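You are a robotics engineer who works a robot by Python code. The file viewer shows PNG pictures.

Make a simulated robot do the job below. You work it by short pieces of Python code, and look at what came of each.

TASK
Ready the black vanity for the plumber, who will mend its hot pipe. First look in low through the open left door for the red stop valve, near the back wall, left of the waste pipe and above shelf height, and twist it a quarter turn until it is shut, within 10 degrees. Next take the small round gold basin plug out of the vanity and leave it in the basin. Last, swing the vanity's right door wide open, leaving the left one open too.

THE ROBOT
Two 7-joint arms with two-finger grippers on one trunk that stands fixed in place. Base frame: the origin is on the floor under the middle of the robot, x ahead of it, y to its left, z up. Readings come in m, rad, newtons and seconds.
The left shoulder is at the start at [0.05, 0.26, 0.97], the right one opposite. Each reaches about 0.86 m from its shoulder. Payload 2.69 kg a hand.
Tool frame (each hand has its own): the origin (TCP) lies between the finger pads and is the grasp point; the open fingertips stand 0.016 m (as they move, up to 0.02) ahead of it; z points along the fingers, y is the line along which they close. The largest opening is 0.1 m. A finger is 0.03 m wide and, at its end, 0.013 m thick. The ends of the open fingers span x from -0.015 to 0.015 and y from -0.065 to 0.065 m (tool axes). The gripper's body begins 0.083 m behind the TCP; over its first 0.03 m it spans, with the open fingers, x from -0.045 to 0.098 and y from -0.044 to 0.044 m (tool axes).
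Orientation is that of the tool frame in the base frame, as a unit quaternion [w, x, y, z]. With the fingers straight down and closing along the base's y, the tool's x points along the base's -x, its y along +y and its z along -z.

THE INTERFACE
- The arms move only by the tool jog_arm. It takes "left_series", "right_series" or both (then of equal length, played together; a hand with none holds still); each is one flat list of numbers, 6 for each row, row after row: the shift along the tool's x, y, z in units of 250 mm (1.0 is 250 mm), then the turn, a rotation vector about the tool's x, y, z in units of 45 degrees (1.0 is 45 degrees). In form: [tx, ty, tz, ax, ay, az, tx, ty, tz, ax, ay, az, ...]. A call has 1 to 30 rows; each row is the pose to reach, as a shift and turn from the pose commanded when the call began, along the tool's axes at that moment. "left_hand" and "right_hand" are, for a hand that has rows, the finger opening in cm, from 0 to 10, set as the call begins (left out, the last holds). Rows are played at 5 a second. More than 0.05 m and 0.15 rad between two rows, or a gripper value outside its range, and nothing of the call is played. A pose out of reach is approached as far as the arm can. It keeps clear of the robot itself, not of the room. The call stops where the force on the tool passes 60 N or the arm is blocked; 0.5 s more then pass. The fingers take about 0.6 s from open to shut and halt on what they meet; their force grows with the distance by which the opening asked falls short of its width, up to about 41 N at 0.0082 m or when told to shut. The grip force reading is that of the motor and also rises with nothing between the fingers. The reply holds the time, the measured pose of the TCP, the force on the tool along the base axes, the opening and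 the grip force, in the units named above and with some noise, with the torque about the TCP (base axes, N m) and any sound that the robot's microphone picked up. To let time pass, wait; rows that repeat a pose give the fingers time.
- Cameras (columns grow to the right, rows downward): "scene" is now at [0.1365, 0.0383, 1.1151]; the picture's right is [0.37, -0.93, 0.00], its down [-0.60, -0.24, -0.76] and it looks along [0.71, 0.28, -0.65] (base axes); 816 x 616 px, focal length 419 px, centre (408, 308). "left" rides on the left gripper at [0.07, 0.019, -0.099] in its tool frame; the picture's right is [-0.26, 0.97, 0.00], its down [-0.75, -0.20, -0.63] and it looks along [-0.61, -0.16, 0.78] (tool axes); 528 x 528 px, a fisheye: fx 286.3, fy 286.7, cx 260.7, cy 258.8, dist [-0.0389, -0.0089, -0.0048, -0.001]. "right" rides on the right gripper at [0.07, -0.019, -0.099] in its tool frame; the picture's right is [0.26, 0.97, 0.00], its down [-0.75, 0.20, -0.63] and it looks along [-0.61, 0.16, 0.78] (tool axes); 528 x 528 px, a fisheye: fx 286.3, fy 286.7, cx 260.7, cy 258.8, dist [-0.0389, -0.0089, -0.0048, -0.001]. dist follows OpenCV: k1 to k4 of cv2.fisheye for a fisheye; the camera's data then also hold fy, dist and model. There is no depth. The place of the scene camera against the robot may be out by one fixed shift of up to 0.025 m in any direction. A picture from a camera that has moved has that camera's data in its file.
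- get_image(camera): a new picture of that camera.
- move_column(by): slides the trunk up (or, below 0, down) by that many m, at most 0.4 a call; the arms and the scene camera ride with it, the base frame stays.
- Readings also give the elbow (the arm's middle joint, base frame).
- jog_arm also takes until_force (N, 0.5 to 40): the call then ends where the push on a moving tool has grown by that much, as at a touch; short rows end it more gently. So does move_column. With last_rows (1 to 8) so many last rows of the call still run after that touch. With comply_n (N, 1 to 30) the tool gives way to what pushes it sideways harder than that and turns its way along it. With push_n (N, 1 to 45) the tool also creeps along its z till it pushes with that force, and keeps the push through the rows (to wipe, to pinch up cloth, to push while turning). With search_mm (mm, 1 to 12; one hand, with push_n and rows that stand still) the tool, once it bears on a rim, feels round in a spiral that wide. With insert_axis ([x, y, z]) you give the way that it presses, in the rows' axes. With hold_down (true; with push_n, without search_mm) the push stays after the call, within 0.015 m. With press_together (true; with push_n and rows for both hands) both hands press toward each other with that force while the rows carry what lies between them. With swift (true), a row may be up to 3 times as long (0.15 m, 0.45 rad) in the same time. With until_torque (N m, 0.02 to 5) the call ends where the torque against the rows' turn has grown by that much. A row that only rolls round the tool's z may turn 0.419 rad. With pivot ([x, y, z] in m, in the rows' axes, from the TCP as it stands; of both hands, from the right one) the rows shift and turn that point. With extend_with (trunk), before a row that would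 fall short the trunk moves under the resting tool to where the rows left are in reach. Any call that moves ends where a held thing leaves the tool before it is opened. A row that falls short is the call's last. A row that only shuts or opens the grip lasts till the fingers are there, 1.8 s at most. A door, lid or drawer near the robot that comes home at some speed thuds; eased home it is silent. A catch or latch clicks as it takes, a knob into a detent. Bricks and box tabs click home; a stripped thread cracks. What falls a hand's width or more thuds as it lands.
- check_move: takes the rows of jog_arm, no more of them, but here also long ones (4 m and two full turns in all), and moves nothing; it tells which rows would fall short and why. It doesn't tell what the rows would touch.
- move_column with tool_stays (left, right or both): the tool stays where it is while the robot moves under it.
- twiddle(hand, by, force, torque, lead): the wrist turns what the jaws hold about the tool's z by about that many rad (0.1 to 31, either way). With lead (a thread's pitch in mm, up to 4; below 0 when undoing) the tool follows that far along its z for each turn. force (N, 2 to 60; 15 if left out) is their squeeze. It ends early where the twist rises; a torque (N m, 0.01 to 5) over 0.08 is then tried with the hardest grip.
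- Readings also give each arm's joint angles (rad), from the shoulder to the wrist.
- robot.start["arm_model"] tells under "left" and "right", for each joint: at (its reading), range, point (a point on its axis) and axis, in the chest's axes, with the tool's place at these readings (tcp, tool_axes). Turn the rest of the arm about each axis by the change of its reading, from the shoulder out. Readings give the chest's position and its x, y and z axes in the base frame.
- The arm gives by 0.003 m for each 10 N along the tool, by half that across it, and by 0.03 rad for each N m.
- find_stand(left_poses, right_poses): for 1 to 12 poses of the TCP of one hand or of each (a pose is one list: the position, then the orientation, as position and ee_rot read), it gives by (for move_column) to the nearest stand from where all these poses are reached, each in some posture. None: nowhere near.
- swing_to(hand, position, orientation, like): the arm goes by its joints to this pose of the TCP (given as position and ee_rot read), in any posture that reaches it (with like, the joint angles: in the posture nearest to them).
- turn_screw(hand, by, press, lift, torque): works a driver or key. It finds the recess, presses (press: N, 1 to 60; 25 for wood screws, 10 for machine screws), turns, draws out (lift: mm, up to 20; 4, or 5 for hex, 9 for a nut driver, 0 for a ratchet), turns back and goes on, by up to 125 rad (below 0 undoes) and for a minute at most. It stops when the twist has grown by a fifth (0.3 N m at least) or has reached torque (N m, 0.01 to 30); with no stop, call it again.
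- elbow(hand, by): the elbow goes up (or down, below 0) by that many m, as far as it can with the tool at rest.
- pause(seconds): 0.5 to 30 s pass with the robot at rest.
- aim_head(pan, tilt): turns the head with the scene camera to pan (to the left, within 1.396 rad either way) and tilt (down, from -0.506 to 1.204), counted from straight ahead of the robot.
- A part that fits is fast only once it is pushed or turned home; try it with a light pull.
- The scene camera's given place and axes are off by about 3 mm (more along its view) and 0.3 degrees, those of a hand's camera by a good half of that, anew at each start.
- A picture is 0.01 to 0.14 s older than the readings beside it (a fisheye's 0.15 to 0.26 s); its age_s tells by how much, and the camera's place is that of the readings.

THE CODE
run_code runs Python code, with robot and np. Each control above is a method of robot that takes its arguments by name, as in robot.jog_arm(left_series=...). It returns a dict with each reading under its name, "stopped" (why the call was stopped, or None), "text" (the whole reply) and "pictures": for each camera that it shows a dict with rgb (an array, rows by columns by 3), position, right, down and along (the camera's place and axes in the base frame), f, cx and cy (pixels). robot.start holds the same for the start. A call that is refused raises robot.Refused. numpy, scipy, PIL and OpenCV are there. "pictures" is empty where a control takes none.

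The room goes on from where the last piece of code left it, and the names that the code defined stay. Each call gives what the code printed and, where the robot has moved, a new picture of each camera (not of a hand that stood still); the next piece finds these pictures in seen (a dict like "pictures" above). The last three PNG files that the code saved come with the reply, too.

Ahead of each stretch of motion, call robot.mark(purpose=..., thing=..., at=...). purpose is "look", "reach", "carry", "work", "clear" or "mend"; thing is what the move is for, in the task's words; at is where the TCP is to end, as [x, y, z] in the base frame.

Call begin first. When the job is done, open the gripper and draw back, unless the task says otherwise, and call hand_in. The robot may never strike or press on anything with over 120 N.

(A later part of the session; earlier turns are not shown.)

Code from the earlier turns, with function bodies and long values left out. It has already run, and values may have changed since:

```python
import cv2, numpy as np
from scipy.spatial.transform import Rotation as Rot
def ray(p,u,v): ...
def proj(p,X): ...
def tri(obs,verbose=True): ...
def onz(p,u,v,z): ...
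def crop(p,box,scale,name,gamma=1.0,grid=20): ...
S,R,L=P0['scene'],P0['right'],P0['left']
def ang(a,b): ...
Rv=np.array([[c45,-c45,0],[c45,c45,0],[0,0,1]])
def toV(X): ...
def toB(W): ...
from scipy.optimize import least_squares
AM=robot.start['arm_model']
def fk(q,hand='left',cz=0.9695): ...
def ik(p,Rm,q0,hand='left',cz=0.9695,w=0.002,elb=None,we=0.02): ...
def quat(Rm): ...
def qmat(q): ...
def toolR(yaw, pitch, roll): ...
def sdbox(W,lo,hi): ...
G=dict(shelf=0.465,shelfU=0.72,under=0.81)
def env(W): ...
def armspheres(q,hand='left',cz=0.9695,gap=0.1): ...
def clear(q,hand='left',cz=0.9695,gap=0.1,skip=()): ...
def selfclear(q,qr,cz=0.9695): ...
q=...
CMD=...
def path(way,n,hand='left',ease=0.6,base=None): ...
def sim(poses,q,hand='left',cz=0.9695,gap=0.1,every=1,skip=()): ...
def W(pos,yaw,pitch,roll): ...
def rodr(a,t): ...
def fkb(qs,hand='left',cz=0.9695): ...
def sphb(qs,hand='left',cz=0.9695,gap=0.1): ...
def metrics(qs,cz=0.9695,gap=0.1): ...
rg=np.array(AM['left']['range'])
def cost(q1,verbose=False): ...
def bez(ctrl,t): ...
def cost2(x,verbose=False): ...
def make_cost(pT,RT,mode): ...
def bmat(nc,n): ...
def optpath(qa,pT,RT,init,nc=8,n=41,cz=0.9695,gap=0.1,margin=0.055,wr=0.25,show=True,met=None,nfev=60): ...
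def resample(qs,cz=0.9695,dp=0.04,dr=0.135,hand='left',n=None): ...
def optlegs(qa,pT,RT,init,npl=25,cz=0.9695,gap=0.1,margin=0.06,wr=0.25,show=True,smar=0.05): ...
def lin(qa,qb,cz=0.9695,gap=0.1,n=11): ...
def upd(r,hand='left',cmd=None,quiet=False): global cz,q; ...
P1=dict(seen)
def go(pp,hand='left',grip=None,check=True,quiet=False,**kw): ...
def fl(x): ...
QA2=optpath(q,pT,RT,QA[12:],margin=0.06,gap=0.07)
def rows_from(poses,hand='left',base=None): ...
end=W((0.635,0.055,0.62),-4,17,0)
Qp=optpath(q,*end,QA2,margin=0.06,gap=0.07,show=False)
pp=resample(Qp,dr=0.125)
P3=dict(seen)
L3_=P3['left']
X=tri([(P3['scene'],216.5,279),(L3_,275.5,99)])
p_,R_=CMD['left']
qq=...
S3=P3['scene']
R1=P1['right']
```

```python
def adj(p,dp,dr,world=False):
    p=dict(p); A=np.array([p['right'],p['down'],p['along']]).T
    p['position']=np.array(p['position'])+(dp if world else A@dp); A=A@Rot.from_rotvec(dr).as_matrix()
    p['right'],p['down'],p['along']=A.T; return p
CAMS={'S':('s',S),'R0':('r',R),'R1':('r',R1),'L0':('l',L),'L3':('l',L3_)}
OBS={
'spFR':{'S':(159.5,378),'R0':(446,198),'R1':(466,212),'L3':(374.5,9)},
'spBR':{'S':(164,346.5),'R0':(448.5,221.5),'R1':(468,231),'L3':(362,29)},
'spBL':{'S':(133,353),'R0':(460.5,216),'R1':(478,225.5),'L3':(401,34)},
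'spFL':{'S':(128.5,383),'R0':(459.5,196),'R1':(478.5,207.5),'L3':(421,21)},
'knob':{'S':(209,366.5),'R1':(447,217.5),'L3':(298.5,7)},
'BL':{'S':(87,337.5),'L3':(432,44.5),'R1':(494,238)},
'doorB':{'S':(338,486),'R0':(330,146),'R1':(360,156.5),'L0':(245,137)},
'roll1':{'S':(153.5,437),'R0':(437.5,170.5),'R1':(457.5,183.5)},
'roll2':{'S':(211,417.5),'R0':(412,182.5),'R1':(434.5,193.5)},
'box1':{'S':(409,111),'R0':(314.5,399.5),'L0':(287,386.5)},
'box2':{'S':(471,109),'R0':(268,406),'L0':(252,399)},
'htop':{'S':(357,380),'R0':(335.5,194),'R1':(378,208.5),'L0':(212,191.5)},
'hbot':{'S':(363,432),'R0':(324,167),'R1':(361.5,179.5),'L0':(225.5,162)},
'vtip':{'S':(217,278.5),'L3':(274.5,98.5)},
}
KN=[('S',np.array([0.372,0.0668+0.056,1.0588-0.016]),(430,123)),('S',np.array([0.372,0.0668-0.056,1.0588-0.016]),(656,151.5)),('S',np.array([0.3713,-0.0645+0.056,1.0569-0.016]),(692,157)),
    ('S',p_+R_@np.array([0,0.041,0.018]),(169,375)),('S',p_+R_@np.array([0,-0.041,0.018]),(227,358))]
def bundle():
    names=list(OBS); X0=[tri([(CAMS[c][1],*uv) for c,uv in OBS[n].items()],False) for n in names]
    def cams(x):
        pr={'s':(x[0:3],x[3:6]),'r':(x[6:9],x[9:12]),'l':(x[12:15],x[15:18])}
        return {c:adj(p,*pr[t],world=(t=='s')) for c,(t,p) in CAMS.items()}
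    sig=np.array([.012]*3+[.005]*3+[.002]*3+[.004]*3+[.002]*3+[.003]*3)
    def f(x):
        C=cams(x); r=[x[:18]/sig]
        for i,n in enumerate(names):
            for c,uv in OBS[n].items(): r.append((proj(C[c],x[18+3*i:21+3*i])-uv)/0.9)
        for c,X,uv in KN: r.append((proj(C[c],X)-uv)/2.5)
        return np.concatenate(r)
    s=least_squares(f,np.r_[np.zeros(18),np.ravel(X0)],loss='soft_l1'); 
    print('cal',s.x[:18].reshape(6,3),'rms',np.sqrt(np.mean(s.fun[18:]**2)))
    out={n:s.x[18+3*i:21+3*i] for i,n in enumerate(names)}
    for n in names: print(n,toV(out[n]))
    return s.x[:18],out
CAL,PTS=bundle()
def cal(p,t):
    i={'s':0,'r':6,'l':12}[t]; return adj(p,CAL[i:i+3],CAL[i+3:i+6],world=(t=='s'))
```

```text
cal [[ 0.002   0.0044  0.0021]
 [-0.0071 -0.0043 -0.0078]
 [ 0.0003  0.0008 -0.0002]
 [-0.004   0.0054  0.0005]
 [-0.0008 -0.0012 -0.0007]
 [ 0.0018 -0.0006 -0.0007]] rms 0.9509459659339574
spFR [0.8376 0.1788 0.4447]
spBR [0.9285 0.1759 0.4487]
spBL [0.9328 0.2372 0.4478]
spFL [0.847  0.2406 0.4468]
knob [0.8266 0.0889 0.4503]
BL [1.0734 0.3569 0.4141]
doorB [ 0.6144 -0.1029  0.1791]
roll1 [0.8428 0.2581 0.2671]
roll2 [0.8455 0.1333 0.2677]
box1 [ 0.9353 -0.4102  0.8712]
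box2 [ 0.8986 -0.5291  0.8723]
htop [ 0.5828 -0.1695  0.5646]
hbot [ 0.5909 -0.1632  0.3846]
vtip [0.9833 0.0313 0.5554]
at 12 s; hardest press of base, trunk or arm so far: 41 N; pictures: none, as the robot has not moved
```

```python
G.update(shelf=0.418,shelfU=0.765)
def jac(qv,cz):
    m=AM['left']; P,Q,pts=fk(qv,'left',cz); Rr=np.eye(3); J=np.zeros((6,7))
    for i in range(7):
        a=np.array(m['axis'][i]); a=a/np.linalg.norm(a); aw=Rr@a
        J[:3,i]=np.cross(aw,P-pts[i]); J[3:,i]=aw
        Rr=Rr@Rot.from_rotvec(a*(qv[i]-m['at'][i])).as_matrix()
    return P,Q,J
def dls(pp,qv,cz=0.9695,q2min=-0.2,lam=0.01,sub=2,base=None,mar=0.1):
    lo=rg[:,0]+mar; hi=rg[:,1]-mar; lo[1]=q2min; out=[]; qv=qv.copy(); prev=base or fk(qv,cz=cz)[:2]
    for p,Rm in pp:
        for k in range(1,sub+1):
            pk=prev[0]+(p-prev[0])*k/sub; Rk=prev[1]@Rot.from_rotvec(Rot.from_matrix(prev[1].T@Rm).as_rotvec()*k/sub).as_matrix()
            for it in range(12):
                P,Q,J=jac(qv,cz); e=np.r_[pk-P,0.3*Rot.from_matrix(Rk@Q.T).as_rotvec()]; J[3:]*=0.3
                if np.linalg.norm(e)<2e-4: break
                dq=J.T@np.linalg.solve(J@J.T+lam**2*np.eye(6),e)
                bl=((qv+dq<lo)&(dq<0))|((qv+dq>hi)&(dq>0))
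                if bl.any():
                    J[:,bl]=0; dq=J.T@np.linalg.solve(J@J.T+lam**2*np.eye(6),e)
                qv=qv+dq*min(1,0.2/np.abs(dq).max())
        out.append(qv.copy()); prev=(p,Rm)
    return np.array(out)
qprev=np.array([0.803,-0.328,0.398,2.049,0.66,1.515,0.712])
print('real',q)
for m_ in(-0.4,-0.3,-0.2,-0.1):
    o=dls(pp,qprev,q2min=m_); print(m_); 
    for i in(10,20,23,25,27): print('  ',i,np.round(o[i],2),np.round(toV(fk(o[i])[2][3]),3))
```

```text
real [-0.492  0.18   0.236  2.077  2.248  0.559 -1.801]
-0.4
   10 [-0.28 -0.38  0.34  2.14  0.45  1.16  0.68] [0.089 0.115 0.668]
   20 [-0.52 -0.2   0.48  2.06  0.23  0.42  0.39] [0.076 0.211 0.678]
   23 [-0.44 -0.21  0.52  2.08  0.13  0.03  0.25] [0.091 0.194 0.668]
   25 [-0.32 -0.27  0.56  2.08 -0.   -0.22  0.13] [0.104 0.155 0.66 ]
   27 [-0.16 -0.36  0.62  2.05 -0.22 -0.43  0.02] [0.121 0.098 0.658]
-0.3
   10 [-0.31 -0.31  0.28  2.14  0.52  1.2   0.61] [0.098 0.137 0.662]
   20 [-0.54 -0.16  0.44  2.06  0.36  0.43  0.28] [0.08  0.226 0.68 ]
   23 [-0.44 -0.2   0.52  2.08  0.27  0.03  0.11] [0.092 0.195 0.668]
   25 [-0.3  -0.29  0.59  2.08  0.12 -0.22 -0.01] [0.103 0.145 0.66 ]
   27 [-0.21 -0.29  0.55  2.05 -0.35 -0.45  0.22] [0.125 0.125 0.654]
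-0.2
   10 [-0.31 -0.31  0.28  2.14  0.52  1.2   0.61] [0.098 0.137 0.662]
   20 [-0.54 -0.16  0.44  2.06  0.36  0.43  0.28] [0.08  0.226 0.68 ]
   23 [-0.44 -0.2   0.52  2.08  0.46  0.04 -0.08] [0.092 0.197 0.668]
   25 [-0.37 -0.19  0.49  2.08 -0.36 -0.24  0.55] [0.11  0.184 0.659]
   27 [-0.26 -0.19  0.47  2.05 -0.48 -0.5   0.44] [0.133 0.157 0.651]
-0.1
   10 [-0.31 -0.31  0.28  2.14  0.52  1.2   0.61] [0.098 0.137 0.662]
   20 [-0.54 -0.16  0.44  2.06  0.37  0.43  0.28] [0.081 0.226 0.68 ]
   23 [-0.47 -0.16  0.48  2.08  1.12  0.07 -0.71] [0.096 0.212 0.669]
   25 [-0.51  0.18  0.25  2.08  2.17  0.52 -1.7 ] [0.164 0.294 0.678]
   27 [-0.41  0.3   0.14  2.05  2.39  0.82 -1.98] [0.212 0.295 0.673]
at 12 s; hardest press of base, trunk or arm so far: 41 N; pictures: none, as the robot has not moved
```

```python
def env(W):
    W=np.atleast_2d(W); Wc=W.copy(); Wc[:,0]-=0.245*(W[:,1]+0.105)**2
    D={}
    D['counter']=sdbox(Wc,(0.585,-0.6,G['under']),(1.2,0.39,0.872))
    D['ldoor']=sdbox(W,(0.215,0.315,0.15),(0.68,0.5,0.82))
    D['wallL']=0.395-W[:,1]; D['wallR']=W[:,1]+0.595
    if G.get('rdoor',True):
        D['rdoor']=sdbox(Wc,(0.612,-0.55,0.15),(0.64,-0.102,0.82))
        D['handle']=sdbox(W,(0.57,-0.21,0.375),(0.62,-0.12,0.57))
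    D['shelf']=sdbox(W,(G['shelfU'],-0.55,G['shelf']-0.025),(1.1,0.36,G['shelf']))
    D['sponge']=sdbox(W,(0.835,0.17,0.41),(0.94,0.245,0.45))
    D['lwall']=sdbox(W,(0.66,0.315,0.15),(1.1,0.4,0.82))
    r=np.array([0.135,0.15,0.115]); e=(W-np.array([0.82,-0.105,0.83]))/r; k0=np.linalg.norm(e,axis=1);k1=np.linalg.norm(e/r,axis=1)
    D['bowl']=np.where(W[:,2]<0.83,k0*(k0-1)/k1,1)
    D['pipe']=sdbox(W,(0.82,-0.105,0.55),(1.05,-0.105,0.73))-0.025
    return D
def robust(pp,qv,gap=0.07,show=(0,),every=3,skip=(),czz=None):
    czz=czz or cz
    for j,(m_,lam,sub) in enumerate([(-0.1,0.01,2),(-0.2,0.01,2),(-0.3,0.03,2),(-0.1,0.003,4),(-0.2,0.05,1)]):
        o=dls(pp,qv,cz=czz,q2min=m_,lam=lam,sub=sub); C,r_,nm,P,Q=sphb(o,'left',czz,gap); n,k,_=C.shape
        D=env(C.reshape(-1,3)@Rv); cl={kk:(d.reshape(n,k)-r_) for kk,d in D.items() if kk not in skip}
        err=max(np.linalg.norm(P[i]-pp[i][0]) for i in range(n))
        worst=sorted((round(float(v.min()),3),kk,int(v.min(1).argmin()),nm[int(v.min(0).argmin())]) for kk,v in cl.items())[:3]
        print('set',j,'end',np.round(o[-1],2),'err',round(err,4),worst)
        if j in show:
            for i in list(range(0,n,every)): print('    ',i,np.round(o[i],2),'elb',np.round(toV(fk(o[i],cz=czz)[2][3]),3),'ldoor',cl['ldoor'][i].min().round(3))
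for way in ([W((0.635,0.06,0.65),-10,2,3),W((0.72,0.05,0.63),-7,3,0),W((0.86,0.04,0.605),-5,8,0)],
            [W((0.64,0.04,0.63),-8,4,3),W((0.72,0.03,0.61),-3,2,0),W((0.86,0.035,0.6),-2,6,0)],
            [W((0.86,0.035,0.6),-2,6,0)]):
    ppx=path(way,12); robust(ppx,q,every=1); print()
```

```text
set 0 end [ 0.2   0.39  0.24  1.2   2.1   0.35 -1.74] err 0.0001 [(0.006, 'ldoor', 4, 'upper'), (0.058, 'wallL', 0, 'upper'), (0.065, 'pipe', 11, 'finger')]
     0 [-0.49  0.17  0.24  2.06  2.17  0.52 -1.79] elb [0.166 0.287 0.674] ldoor 0.007
     1 [-0.48  0.15  0.25  2.05  2.06  0.48 -1.78] elb [0.163 0.282 0.672] ldoor 0.011
     2 [-0.47  0.14  0.26  2.02  1.97  0.45 -1.76] elb [0.165 0.277 0.67 ] ldoor 0.013
     3 [-0.44  0.16  0.27  1.99  1.96  0.44 -1.76] elb [0.174 0.274 0.667] ldoor 0.008
     4 [-0.35  0.19  0.27  1.9   1.99  0.45 -1.76] elb [0.2   0.261 0.659] ldoor 0.006
     5 [-0.24  0.22  0.28  1.77  2.02  0.44 -1.74] elb [0.233 0.243 0.653] ldoor 0.022
     6 [-0.15  0.26  0.28  1.66  2.03  0.43 -1.74] elb [0.263 0.23  0.652] ldoor 0.035
     7 [-0.06  0.29  0.28  1.55  2.05  0.42 -1.74] elb [0.291 0.219 0.654] ldoor 0.046
     8 [ 0.02  0.33  0.27  1.44  2.07  0.4  -1.74] elb [0.316 0.208 0.659] ldoor 0.057
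     9 [ 0.09  0.35  0.26  1.34  2.09  0.38 -1.74] elb [0.338 0.199 0.665] ldoor 0.066
     10 [ 0.15  0.38  0.25  1.26  2.1   0.37 -1.74] elb [0.355 0.191 0.671] ldoor 0.074
     11 [ 0.2   0.39  0.24  1.2   2.1   0.35 -1.74] elb [0.366 0.185 0.676] ldoor 0.08
set 1 end [ 0.2   0.39  0.24  1.2   2.1   0.35 -1.74] err 0.0001 [(0.006, 'ldoor', 4, 'upper'), (0.058, 'wallL', 0, 'upper'), (0.065, 'pipe', 11, 'finger')]
set 2 end [ 0.2   0.39  0.24  1.2   2.1   0.35 -1.74] err 0.0001 [(0.006, 'ldoor', 4, 'upper'), (0.058, 'wallL', 0, 'upper'), (0.065, 'pipe', 11, 'finger')]
set 3 end [ 0.2   0.39  0.24  1.2   2.1   0.35 -1.74] err 0.0002 [(0.006, 'ldoor', 4, 'upper'), (0.058, 'wallL', 0, 'upper'), (0.065, 'pipe', 11, 'finger')]
set 4 end [ 0.2   0.39  0.24  1.2   2.1   0.35 -1.74] err 0.0001 [(0.006, 'ldoor', 4, 'upper'), (0.058, 'wallL', 0, 'upper'), (0.065, 'pipe', 11, 'finger')]

set 0 end [ 0.24  0.33  0.27  1.14  1.85  0.37 -1.57] err 0.0001 [(0.007, 'ldoor', 0, 'upper'), (0.055, 'pipe', 8, 'finger'), (0.062, 'wallL', 0, 'upper')]
     0 [-0.47  0.17  0.23  2.05  2.17  0.54 -1.81] elb [0.168 0.283 0.672] ldoor 0.007
     1 [-0.45  0.15  0.22  2.02  2.08  0.52 -1.81] elb [0.17  0.274 0.668] ldoor 0.011
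     2 [-0.41  0.14  0.21  1.97  1.98  0.51 -1.79] elb [0.174 0.262 0.662] ldoor 0.016
     3 [-0.35  0.12  0.21  1.9   1.9   0.5  -1.75] elb [0.184 0.246 0.655] ldoor 0.026
     4 [-0.25  0.12  0.23  1.79  1.82  0.5  -1.67] elb [0.206 0.223 0.648] ldoor 0.042
     5 [-0.14  0.14  0.25  1.66  1.78  0.49 -1.59] elb [0.236 0.205 0.644] ldoor 0.06
     6 [-0.06  0.18  0.26  1.55  1.78  0.48 -1.57] elb [0.264 0.194 0.645] ldoor 0.071
     7 [ 0.02  0.22  0.27  1.45  1.78  0.46 -1.55] elb [0.291 0.185 0.649] ldoor 0.08
     8 [ 0.09  0.25  0.27  1.35  1.79  0.43 -1.54] elb [0.315 0.177 0.654] ldoor 0.088
     9 [ 0.15  0.29  0.27  1.26  1.81  0.41 -1.54] elb [0.336 0.171 0.661] ldoor 0.094
     10 [ 0.2   0.31  0.27  1.19  1.83  0.39 -1.55] elb [0.352 0.166 0.667] ldoor 0.099
     11 [ 0.24  0.33  0.27  1.14  1.85  0.37 -1.57] elb [0.364 0.163 0.672] ldoor 0.102
set 1 end [ 0.24  0.33  0.27  1.14  1.85  0.37 -1.57] err 0.0001 [(0.007, 'ldoor', 0, 'upper'), (0.055, 'pipe', 8, 'finger'), (0.062, 'wallL', 0, 'upper')]
set 2 end [ 0.24  0.33  0.27  1.14  1.85  0.37 -1.56] err 0.0001 [(0.007, 'ldoor', 0, 'upper'), (0.055, 'pipe', 8, 'finger'), (0.062, 'wallL', 0, 'upper')]
set 3 end [ 0.24  0.33  0.27  1.14  1.85  0.37 -1.56] err 0.0001 [(0.007, 'ldoor', 0, 'upper'), (0.056, 'pipe', 8, 'finger'), (0.062, 'wallL', 0, 'upper')]
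set 4 end [ 0.24  0.33  0.27  1.14  1.85  0.37 -1.56] err 0.0001 [(0.007, 'ldoor', 0, 'upper'), (0.055, 'pipe', 8, 'finger'), (0.062, 'wallL', 0, 'upper')]

set 0 end [ 0.23  0.35  0.25  1.14  1.86  0.38 -1.56] err 0.0001 [(-0.008, 'ldoor', 2, 'upper'), (0.059, 'wallL', 0, 'upper'), (0.06, 'pipe', 11, 'finger')]
     0 [-0.46  0.19  0.24  2.04  2.25  0.56 -1.8 ] elb [0.178 0.286 0.671] ldoor -0.002
     1 [-0.42  0.21  0.24  2.    2.26  0.56 -1.81] elb [0.191 0.281 0.668] ldoor -0.008
     2 [-0.37  0.23  0.24  1.94  2.26  0.56 -1.81] elb [0.208 0.274 0.664] ldoor -0.008
     3 [-0.3   0.26  0.24  1.87  2.26  0.55 -1.81] elb [0.228 0.265 0.66 ] ldoor -0.0
     4 [-0.23  0.28  0.24  1.78  2.25  0.54 -1.81] elb [0.248 0.254 0.658] ldoor 0.011
     5 [-0.16  0.3   0.24  1.69  2.23  0.52 -1.8 ] elb [0.27  0.241 0.656] ldoor 0.024
     6 [-0.08  0.31  0.24  1.58  2.19  0.5  -1.79] elb [0.29  0.226 0.656] ldoor 0.039
     7 [ 0.    0.32  0.25  1.48  2.14  0.47 -1.76] elb [0.31  0.211 0.658] ldoor 0.054
     8 [ 0.08  0.33  0.25  1.38  2.07  0.44 -1.72] elb [0.328 0.196 0.661] ldoor 0.069
     9 [ 0.14  0.33  0.26  1.28  2.    0.41 -1.67] elb [0.343 0.183 0.665] ldoor 0.082
     10 [ 0.2   0.34  0.26  1.2   1.92  0.39 -1.61] elb [0.356 0.173 0.669] ldoor 0.092
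     11 [ 0.23  0.35  0.25  1.14  1.86  0.38 -1.56] elb [0.365 0.167 0.673] ldoor 0.098
set 1 end [ 0.23  0.35  0.25  1.14  1.86  0.38 -1.56] err 0.0001 [(-0.008, 'ldoor', 2, 'upper'), (0.059, 'wallL', 0, 'upper'), (0.06, 'pipe', 11, 'finger')]
set 2 end [ 0.23  0.35  0.25  1.14  1.86  0.39 -1.56] err 0.0002 [(-0.009, 'ldoor', 2, 'upper'), (0.059, 'wallL', 0, 'upper'), (0.06, 'pipe', 11, 'finger')]
set 3 end [ 0.23  0.35  0.25  1.14  1.86  0.39 -1.55] err 0.0001 [(-0.009, 'ldoor', 2, 'upper'), (0.059, 'wallL', 0, 'upper'), (0.06, 'pipe', 11, 'finger')]
set 4 end [ 0.23  0.35  0.25  1.14  1.87  0.39 -1.56] err 0.0001 [(-0.009, 'ldoor', 2, 'upper'), (0.059, 'wallL', 0, 'upper'), (0.06, 'pipe', 11, 'finger')]
at 12 s; hardest press of base, trunk or arm so far: 41 N; pictures: none, as the robot has not moved
```

```python
robot.mark(purpose='mend',thing='forearm off the left door',at=fl(CMD['left'][0]))
r=robot.elbow(hand='left',by=-0.014); upd(r,cmd=CMD['left'])
```

```text
time_s: 13.4
left_position: [0.3954, 0.4854, 0.6349]
left_ee_rot: [0.625, -0.29, 0.708, 0.154]
left_wrist_force: [-0.6, 0.4, -0.1]
left_wrist_torque: [-0.01, 0.03, 0.01]
left_finger_gap: 0.07
left_grip_force: 0.1
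left_joint angles: [-0.457, 0.054, 0.314, 2.075, 2.332, 0.456, -1.984]
left_elbow: [-0.0782, 0.2855, 0.6644]
right_position: [0.3708, -0.0632, 1.0569]
right_ee_rot: [0.0, 0.0, 1.0, 0.0]
right_wrist_force: [-0.3, 1.0, -0.7]
right_wrist_torque: [0.03, 0.04, 0.01]
right_finger_gap: 0.1
right_grip_force: 0.1
right_joint angles: [2.272, 0.368, -1.522, 1.623, -0.885, 1.812, -1.785]
right_elbow: [0.2877, -0.3593, 1.1751]
trunk travel left (down, up): [-0.028, 0.295]
chest position: [0.0005, -0.0003, 0.9696]
chest axes: [[1.0, 0.0, 0.0], [0.0, 1.0, 0.0002], [0.0, -0.0002, 1.0]]
head pan, tilt: [0.379, 0.705]
hardest press of base, trunk or arm so far: 41 N
stops so far: 1
TCP(V) [0.6228 0.0636 0.6349] z [ 0.9734 -0.1522 -0.1711] x [-0.1898 -0.1187 -0.9746] elbow(V) [0.1466 0.2572 0.6644]
at 13 s; hardest press of base, trunk or arm so far: 41 N; pictures: scene
```

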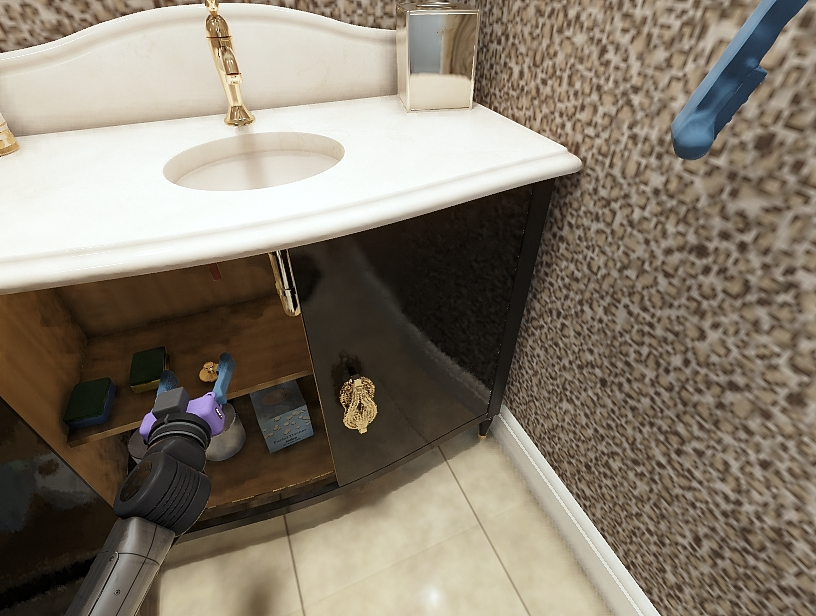

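```python
b_=(CMD['left'][0]-np.array([0,0,0.028]),CMD['left'][1])
for way in ([W((0.63,0.04,0.615),-8,0,3),W((0.72,0.025,0.61),-4,-2,0),W((0.88,0.04,0.595),-4,8,0)],
            [W((0.64,0.03,0.61),-10,0,3),W((0.72,0.02,0.605),-6,-2,0),W((0.88,0.035,0.595),-4,6,0)],
            [W((0.66,0.04,0.607),-8,2,3),W((0.88,0.035,0.595),-4,4,0)]):
    ppx=path(way,12,base=b_); robust(ppx,q,every=1,czz=0.9415); print()
for pit in(10,15,20,25):
  for U in(0.96,0.97,0.98,0.99):
    p,Rm=W((U,0.031,0.578),-6,pit,0); print(pit,U,robot.find_stand(left_poses=[fl(p)+quat(Rm)])['text'],np.round(ik(p,Rm,np.array([0.6,0.5,0.3,0.5,1,0.2,-1]),cz=0.9415)[1],4))
```

```text
set 0 end [ 0.28  0.35  0.34  1.16  2.19  0.3  -1.95] err 0.0 [(0.053, 'pipe', 8, 'finger'), (0.057, 'ldoor', 0, 'fore'), (0.079, 'rdoor', 4, 'finger')]
     0 [-0.44 -0.    0.33  2.06  2.21  0.39 -1.98] elb [0.136 0.239 0.635] ldoor 0.057
     1 [-0.4  -0.08  0.36  2.03  2.04  0.31 -1.96] elb [0.126 0.213 0.631] ldoor 0.082
     2 [-0.37 -0.09  0.35  1.98  1.79  0.29 -1.79] elb [0.13  0.205 0.628] ldoor 0.088
     3 [-0.32 -0.1   0.36  1.93  1.66  0.28 -1.69] elb [0.141 0.192 0.623] ldoor 0.093
     4 [-0.21 -0.06  0.38  1.83  1.62  0.31 -1.63] elb [0.174 0.176 0.615] ldoor 0.095
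     5 [-0.09 -0.01  0.4   1.7   1.6   0.32 -1.58] elb [0.215 0.161 0.611] ldoor 0.104
     6 [-0.    0.05  0.41  1.58  1.62  0.31 -1.59] elb [0.248 0.153 0.612] ldoor 0.112
     7 [ 0.08  0.1   0.44  1.48  1.7   0.28 -1.65] elb [0.28  0.145 0.617] ldoor 0.118
     8 [ 0.16  0.15  0.44  1.38  1.83  0.26 -1.76] elb [0.309 0.142 0.624] ldoor 0.119
     9 [ 0.21  0.23  0.42  1.29  1.98  0.27 -1.85] elb [0.337 0.147 0.633] ldoor 0.117
     10 [ 0.25  0.3   0.37  1.21  2.11  0.29 -1.91] elb [0.36  0.154 0.642] ldoor 0.111
     11 [ 0.28  0.35  0.34  1.16  2.19  0.3  -1.95] elb [0.376 0.16  0.651] ldoor 0.105
set 1 end [ 0.29  0.32  0.38  1.16  2.21  0.28 -2.01] err 0.0001 [(0.053, 'pipe', 8, 'finger'), (0.057, 'ldoor', 0, 'fore'), (0.079, 'rdoor', 4, 'finger')]
set 2 end [ 0.29  0.32  0.38  1.16  2.21  0.28 -2.02] err 0.0001 [(0.053, 'pipe', 8, 'finger'), (0.057, 'ldoor', 0, 'fore'), (0.079, 'rdoor', 4, 'finger')]
set 3 end [ 0.28  0.35  0.33  1.16  2.19  0.31 -1.94] err 0.0002 [(0.053, 'pipe', 8, 'finger'), (0.057, 'ldoor', 0, 'fore'), (0.079, 'rdoor', 4, 'finger')]
set 4 end [ 0.29  0.32  0.37  1.16  2.2   0.28 -2.  ] err 0.0005 [(0.053, 'pipe', 8, 'finger'), (0.057, 'ldoor', 0, 'fore'), (0.079, 'rdoor', 4, 'finger')]

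set 0 end [ 0.31  0.28  0.43  1.13  2.    0.23 -1.87] err 0.0001 [(0.049, 'pipe', 8, 'finger'), (0.054, 'ldoor', 0, 'fore'), (0.072, 'rdoor', 4, 'finger')]
     0 [-0.43  0.01  0.32  2.05  2.22  0.39 -1.98] elb [0.139 0.241 0.634] ldoor 0.054
     1 [-0.39 -0.06  0.35  2.01  2.07  0.3  -1.96] elb [0.133 0.217 0.63 ] ldoor 0.076
     2 [-0.34 -0.1   0.38  1.95  1.83  0.23 -1.83] elb [0.135 0.197 0.625] ldoor 0.092
     3 [-0.28 -0.1   0.38  1.9   1.65  0.22 -1.69] elb [0.149 0.183 0.62 ] ldoor 0.097
     4 [-0.18 -0.06  0.39  1.79  1.57  0.25 -1.58] elb [0.18  0.17  0.614] ldoor 0.099
     5 [-0.08 -0.    0.41  1.67  1.55  0.27 -1.52] elb [0.219 0.159 0.611] ldoor 0.106
     6 [ 0.01  0.05  0.43  1.56  1.56  0.27 -1.53] elb [0.251 0.15  0.612] ldoor 0.115
     7 [ 0.1   0.09  0.45  1.45  1.6   0.25 -1.56] elb [0.281 0.14  0.617] ldoor 0.12
     8 [ 0.18  0.13  0.48  1.35  1.68  0.22 -1.64] elb [0.309 0.131 0.624] ldoor 0.124
     9 [ 0.24  0.18  0.48  1.26  1.79  0.21 -1.75] elb [0.334 0.128 0.632] ldoor 0.125
     10 [ 0.29  0.23  0.46  1.19  1.91  0.22 -1.83] elb [0.355 0.133 0.64 ] ldoor 0.123
     11 [ 0.31  0.28  0.43  1.13  2.    0.23 -1.87] elb [0.37  0.138 0.648] ldoor 0.121
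set 1 end [ 0.33  0.25  0.48  1.13  2.01  0.2  -1.94] err 0.0001 [(0.049, 'pipe', 8, 'finger'), (0.054, 'ldoor', 0, 'fore'), (0.072, 'rdoor', 4, 'finger')]
set 2 end [ 0.36  0.2   0.56  1.13  2.07  0.14 -2.1 ] err 0.0016 [(0.049, 'pipe', 8, 'finger'), (0.054, 'ldoor', 0, 'fore'), (0.073, 'rdoor', 3, 'finger')]
set 3 end [ 0.31  0.28  0.42  1.13  2.    0.23 -1.86] err 0.0002 [(0.049, 'pipe', 8, 'finger'), (0.054, 'ldoor', 0, 'fore'), (0.072, 'rdoor', 4, 'finger')]
set 4 end [ 0.33  0.25  0.48  1.13  2.01  0.2  -1.93] err 0.0013 [(0.049, 'pipe', 8, 'finger'), (0.054, 'ldoor', 0, 'fore'), (0.073, 'rdoor', 4, 'finger')]

set 0 end [ 0.36  0.2   0.56  1.11  1.68  0.13 -1.7 ] err 0.0002 [(0.05, 'ldoor', 0, 'upper'), (0.052, 'pipe', 8, 'finger'), (0.075, 'shelf', 11, 'cam')]
     0 [-0.42  0.02  0.32  2.04  2.25  0.41 -1.98] elb [0.146 0.242 0.633] ldoor 0.05
     1 [-0.37 -0.02  0.35  1.99  2.12  0.35 -1.97] elb [0.147 0.223 0.628] ldoor 0.065
     2 [-0.31 -0.06  0.39  1.93  1.97  0.28 -1.95] elb [0.152 0.198 0.622] ldoor 0.083
     3 [-0.25 -0.05  0.39  1.88  1.95  0.27 -1.95] elb [0.168 0.188 0.617] ldoor 0.086
     4 [-0.19 -0.01  0.39  1.81  1.97  0.29 -1.96] elb [0.19  0.182 0.614] ldoor 0.085
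     5 [-0.12  0.03  0.39  1.74  1.98  0.3  -1.97] elb [0.216 0.176 0.612] ldoor 0.089
     6 [-0.04  0.07  0.4   1.64  1.99  0.29 -1.96] elb [0.245 0.168 0.612] ldoor 0.097
     7 [ 0.04  0.11  0.42  1.53  1.99  0.28 -1.95] elb [0.274 0.158 0.616] ldoor 0.107
     8 [ 0.13  0.15  0.44  1.42  1.97  0.25 -1.92] elb [0.302 0.147 0.621] ldoor 0.117
     9 [ 0.21  0.18  0.48  1.3   1.91  0.21 -1.87] elb [0.327 0.135 0.629] ldoor 0.123
     10 [ 0.3   0.19  0.52  1.19  1.82  0.16 -1.81] elb [0.348 0.122 0.638] ldoor 0.127
     11 [ 0.36  0.2   0.56  1.11  1.68  0.13 -1.7 ] elb [0.364 0.112 0.646] ldoor 0.131
set 1 end [ 0.36  0.2   0.56  1.11  1.68  0.13 -1.7 ] err 0.0002 [(0.05, 'ldoor', 0, 'upper'), (0.052, 'pipe', 8, 'finger'), (0.075, 'shelf', 11, 'cam')]
set 2 end [ 0.35  0.2   0.55  1.11  1.69  0.13 -1.7 ] err 0.0001 [(0.05, 'ldoor', 0, 'upper'), (0.052, 'pipe', 8, 'finger'), (0.075, 'shelf', 11, 'cam')]
set 3 end [ 0.36  0.2   0.56  1.11  1.68  0.13 -1.7 ] err 0.0001 [(0.05, 'ldoor', 0, 'upper'), (0.052, 'pipe', 8, 'finger'), (0.075, 'shelf', 11, 'cam')]
set 4 end [ 0.35  0.21  0.55  1.12  1.73  0.14 -1.73] err 0.0005 [(0.05, 'ldoor', 0, 'upper'), (0.052, 'pipe', 8, 'finger'), (0.076, 'shelf', 11, 'cam')]

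10 0.96 by: None 0.0
10 0.97 by: None 0.0001
10 0.98 by: None 0.0046
10 0.99 by: None 0.0128
15 0.96 by: None 0.0001
15 0.97 by: None 0.0001
15 0.98 by: None 0.0004
15 0.99 by: None 0.0082
20 0.96 by: None 0.0001
20 0.97 by: None 0.0001
20 0.98 by: None 0.0003
20 0.99 by: None 0.0053
25 0.96 by: None 0.0217
25 0.97 by: None 0.0
25 0.98 by: None 0.004
25 0.99 by: None 0.0048
at 13 s; hardest press of base, trunk or arm so far: 41 N; pictures: scene
```

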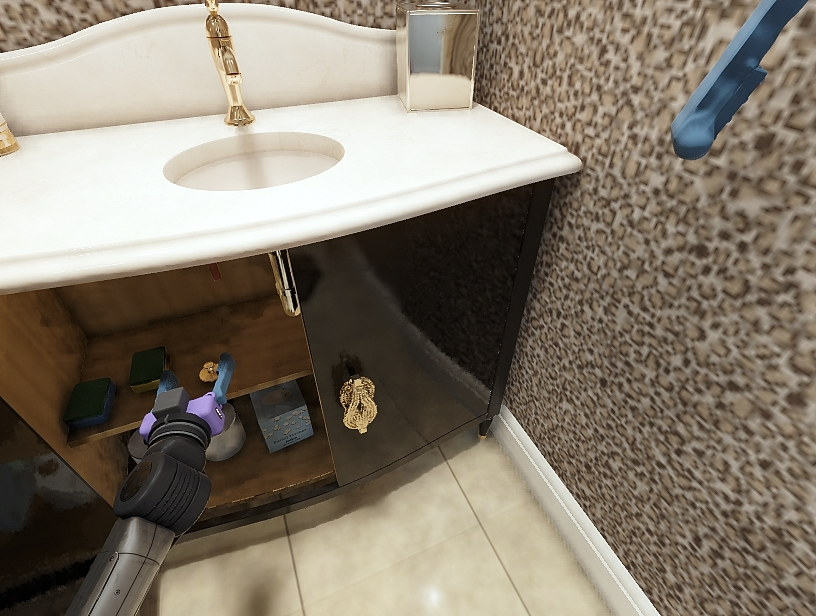

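```python
valve=toB((0.983,0.031,0.578))
robot.mark(purpose='reach',thing='red stop valve',at=fl(valve))
r=robot.move_column(by=-0.028); upd(r)
P4={'left':robot.get_image(camera='left')['pictures']['left']}
for pit in(10,18,24):
    ppx=path([W((0.66,0.04,0.607),-8,2,3),W((0.88,0.035,0.60),-4,5,0)],12)+[W((U,0.031,0.578+(0.98-U)*0.25),-6,pit,0) for U in np.arange(0.92,1.0,0.005)]
    print(pit,robot.check_move(left_series=rows_from(ppx))['text'])
```

```text
time_s: 14.4
left_position: [0.3947, 0.4832, 0.6098]
left_ee_rot: [0.626, -0.289, 0.708, 0.154]
left_wrist_force: [-0.3, 0.2, 0.0]
left_wrist_torque: [0.0, -0.05, 0.05]
left_finger_gap: 0.07
left_grip_force: 0.0
left_joint angles: [-0.459, 0.054, 0.311, 2.077, 2.327, 0.457, -1.979]
left_elbow: [-0.0784, 0.2835, 0.64]
right_position: [0.3698, -0.0629, 1.0308]
right_ee_rot: [0.0, -0.001, 1.0, 0.0]
right_wrist_force: [0.3, 0.1, 0.3]
right_wrist_torque: [-0.01, 0.01, 0.03]
right_finger_gap: 0.1
right_grip_force: 0.1
right_joint angles: [2.274, 0.368, -1.522, 1.623, -0.885, 1.812, -1.787]
right_elbow: [0.2914, -0.3596, 1.1471]
trunk travel left (down, up): [0.0, 0.323]
chest position: [-0.001, -0.0004, 0.9419]
chest axes: [[1.0, 0.0, 0.0001], [0.0, 1.0, 0.0], [-0.0001, 0.0, 1.0]]
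head pan, tilt: [0.379, 0.705]
hardest press of base, trunk or arm so far: 41 N
stops so far: 1
TCP(V) [0.6208 0.0626 0.6098] z [ 0.9735 -0.1537 -0.1691] x [-0.188  -0.1179 -0.9751] elbow(V) [0.145  0.2559 0.64  ]
rows 28 max step [0.041 0.094 0.094]
10 left hand would fall short: row 25, 26, 27, 28 (row 25: joint 7 at its end (1 is at the shoulder); short by 0.006 m and 0.0 rad; no clear posture reaches the last pose from here; with extend_with the robot looks for a place from which the rows are in reach)
rows 28 max step [0.041 0.23  0.23 ]
18 left hand would fall short: row 25, 26, 27, 28 (row 25: the arm is stretched; short by 0.003 m and 0.0 rad; no clear posture reaches the last pose from here; with extend_with the robot looks for a place from which the rows are in reach)
rows 28 max step [0.041 0.333 0.334]
24 left hand would fall short: row 13, 14, 15, 16, 17, 18, 19, 20, 21, 22, 27, 28 (row 13: joint 5 at its end (1 is at the shoulder); short by 0.005 m and 0.052 rad; no clear posture reaches the last pose from here; with extend_with the robot looks for a place from which the rows are in reach)
at 14 s; hardest press of base, trunk or arm so far: 41 N; pictures: scene, right, left
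```

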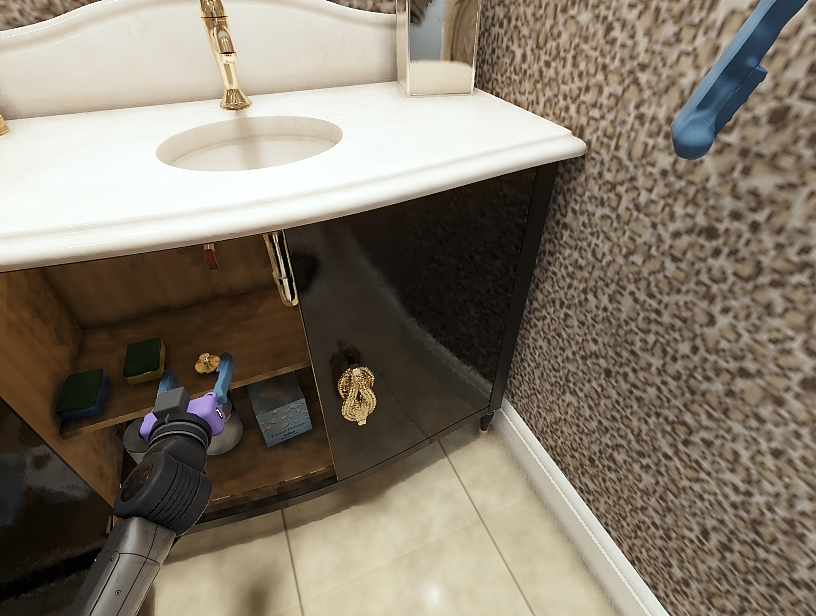

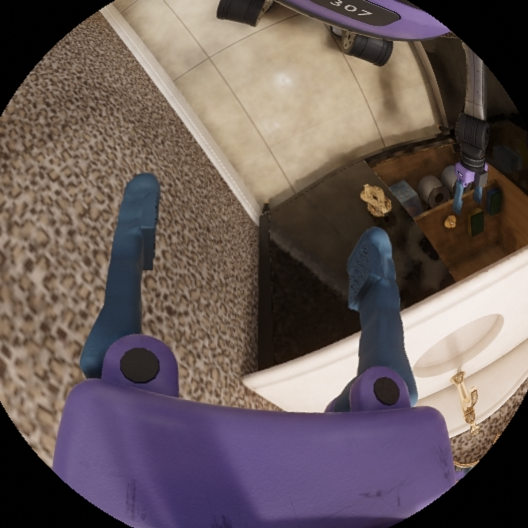

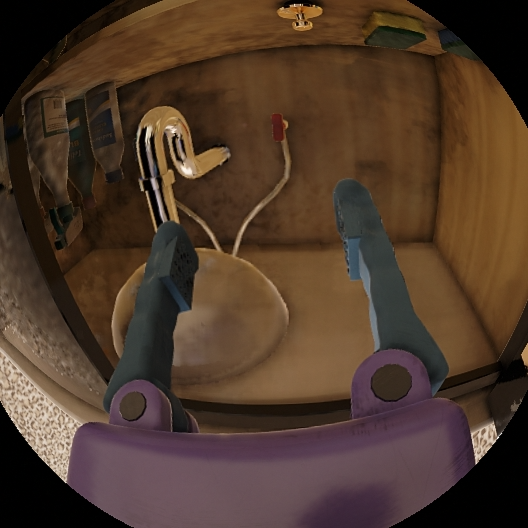

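```python
def avg(cam,n=6):
    ps=[robot.get_image(camera=cam)['pictures'][cam] for _ in range(n)]
    p=dict(ps[0]); p['rgb']=np.mean([x['rgb'].astype(float) for x in ps],0).round().astype(np.uint8)
    for k in('position','right','down','along'): p[k]=np.mean([x[k] for x in ps],0)
    return p
S4,L4=avg('scene'),avg('left')
crop(S4,(180,225,250,285),14,'a.png',0.7,5)
crop(L4,(250,100,310,155),14,'b.png',0.7,5)
crop(L4,(265,0,335,45),14,'c.png',0.8,5)
```

```text
at 14 s; hardest press of base, trunk or arm so far: 41 N; pictures: a.png, b.png, c.png
```

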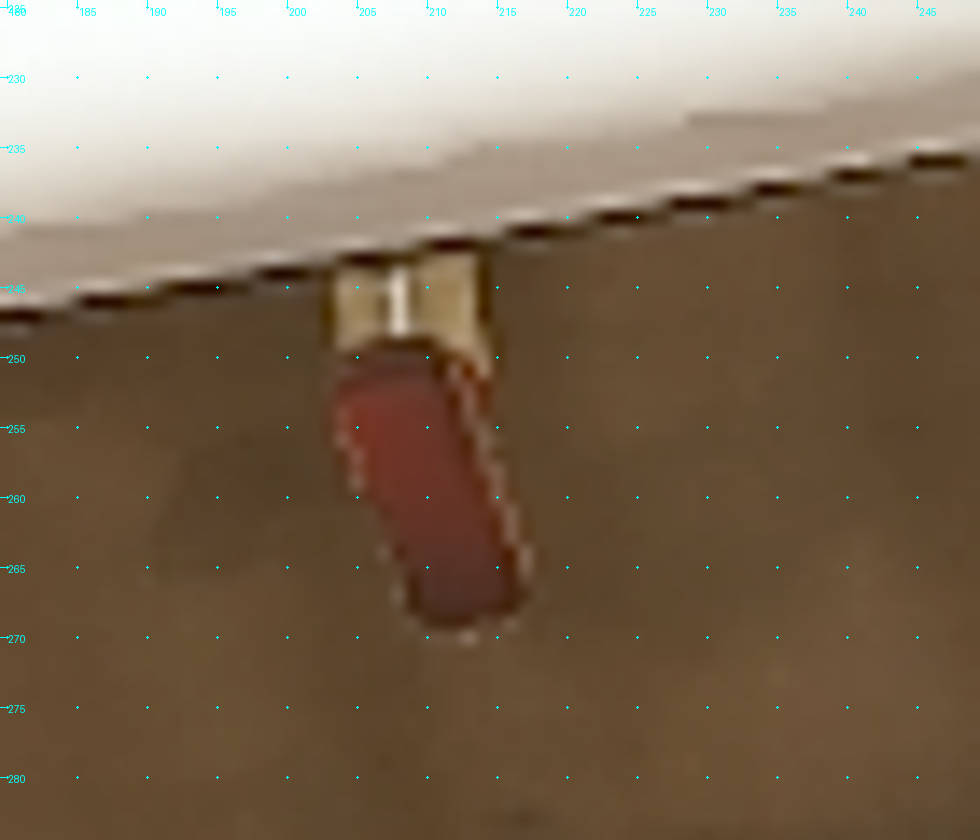

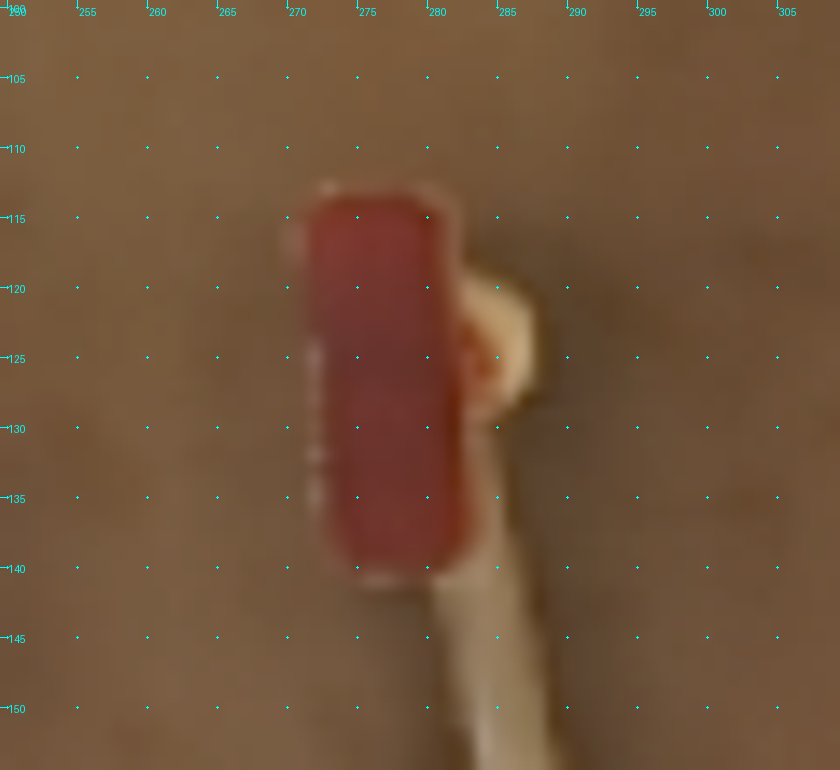

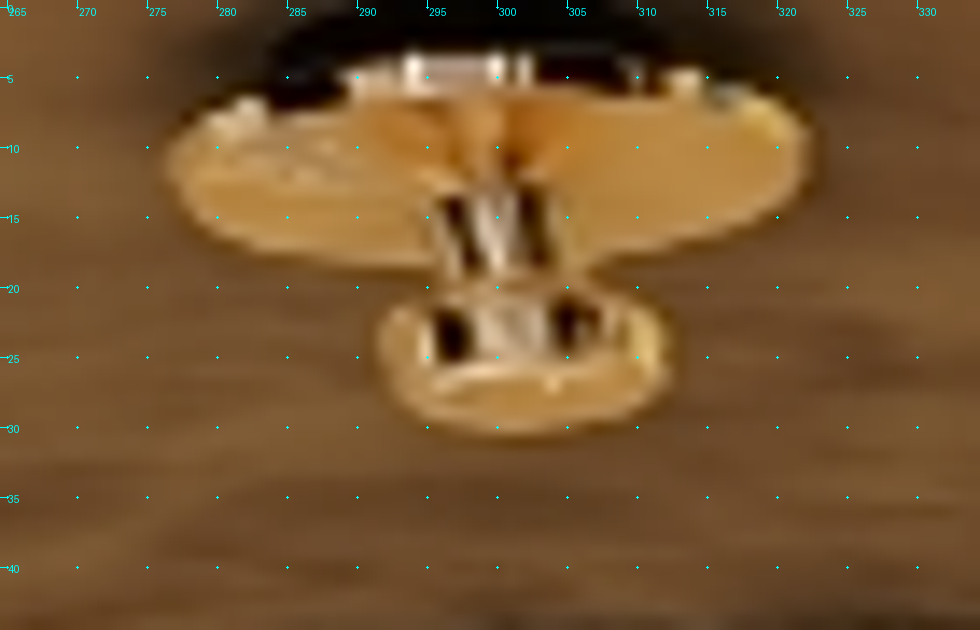

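```python
crop(S4,(180,340,240,385),14,'a.png',0.8,5)
S4c,L4c=cal(S4,'s'),cal(L4,'l')
for a,b in((S4,L4),(S4c,L4c)):
    print('handle mid',toV(tri([(a,210.2,259.1),(b,277,127)])))
    print('handle bot',toV(tri([(a,212.8,269.2),(b,276,113.2)])))
    print('handle top front',toV(tri([(a,207.3,251.3),(b,277.5,140.7)])))
    print('plug disc',toV(tri([(a,207.5,364),(b,299.3,11)])))
    print('plug knob',toV(tri([(a,205,358.5),(b,301.7,25)])))
def angsz(p,a,b): return np.arccos(ray(p,*a)[1]@ray(p,*b)[1])
print('cam',toV(L4c['position']))
print('handle w,l',angsz(L4c,(272,127),(282.3,126.3))*0.475,angsz(L4c,(276,113.2),(277.5,140.7))*0.475)
print('disc,knob',angsz(L4c,(276.5,11.7),(322.3,10.3))*0.335,angsz(L4c,(291.3,24.8),(312.3,24.8))*0.33)
o,d=ray(L4c,282.5,124.5);o,d=toV(o),toV(d);print('stem at wall',o+d*(1.073-o[0])/d[0])
```

```text
[0.6864 0.7226 0.5781] res [0.0027 0.0027]
handle mid [0.9963 0.0256 0.5781]
[0.6829 0.7213 0.5539] res [0.0025 0.0025]
handle bot [0.9929 0.0272 0.5539]
[0.6826 0.7178 0.6014] res [0.0025 0.0025]
handle top front [0.9902 0.0249 0.6014]
[0.5355 0.6578 0.4223] res [0.0036 0.0036]
plug disc [0.8438 0.0865 0.4223]
[0.5314 0.6526 0.4454] res [0.0043 0.0043]
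plug knob [0.8372 0.0857 0.4454]
[0.6776 0.7196 0.5767] res [0.0015 0.0015]
handle mid [0.9879 0.0297 0.5767]
[0.6736 0.7178 0.553 ] res [0.0016 0.0016]
handle bot [0.9839 0.0313 0.553 ]
[0.6742 0.7153 0.5996] res [0.0017 0.0017]
handle top front [0.9825 0.029  0.5996]
[0.5258 0.6515 0.426 ] res [0.0001 0.0001]
plug disc [0.8325 0.0889 0.426 ]
[0.5228 0.6475 0.4478] res [0.0007 0.0007]
plug knob [0.8275 0.0882 0.4478]
cam [0.5145 0.0882 0.5524]
handle w,l 0.01669208634049837 0.046868555141180726
disc,knob 0.04907894053602475 0.022312503369658412
stem at wall [1.073  0.0287 0.5762]
at 14 s; hardest press of base, trunk or arm so far: 41 N; pictures: a.png
```

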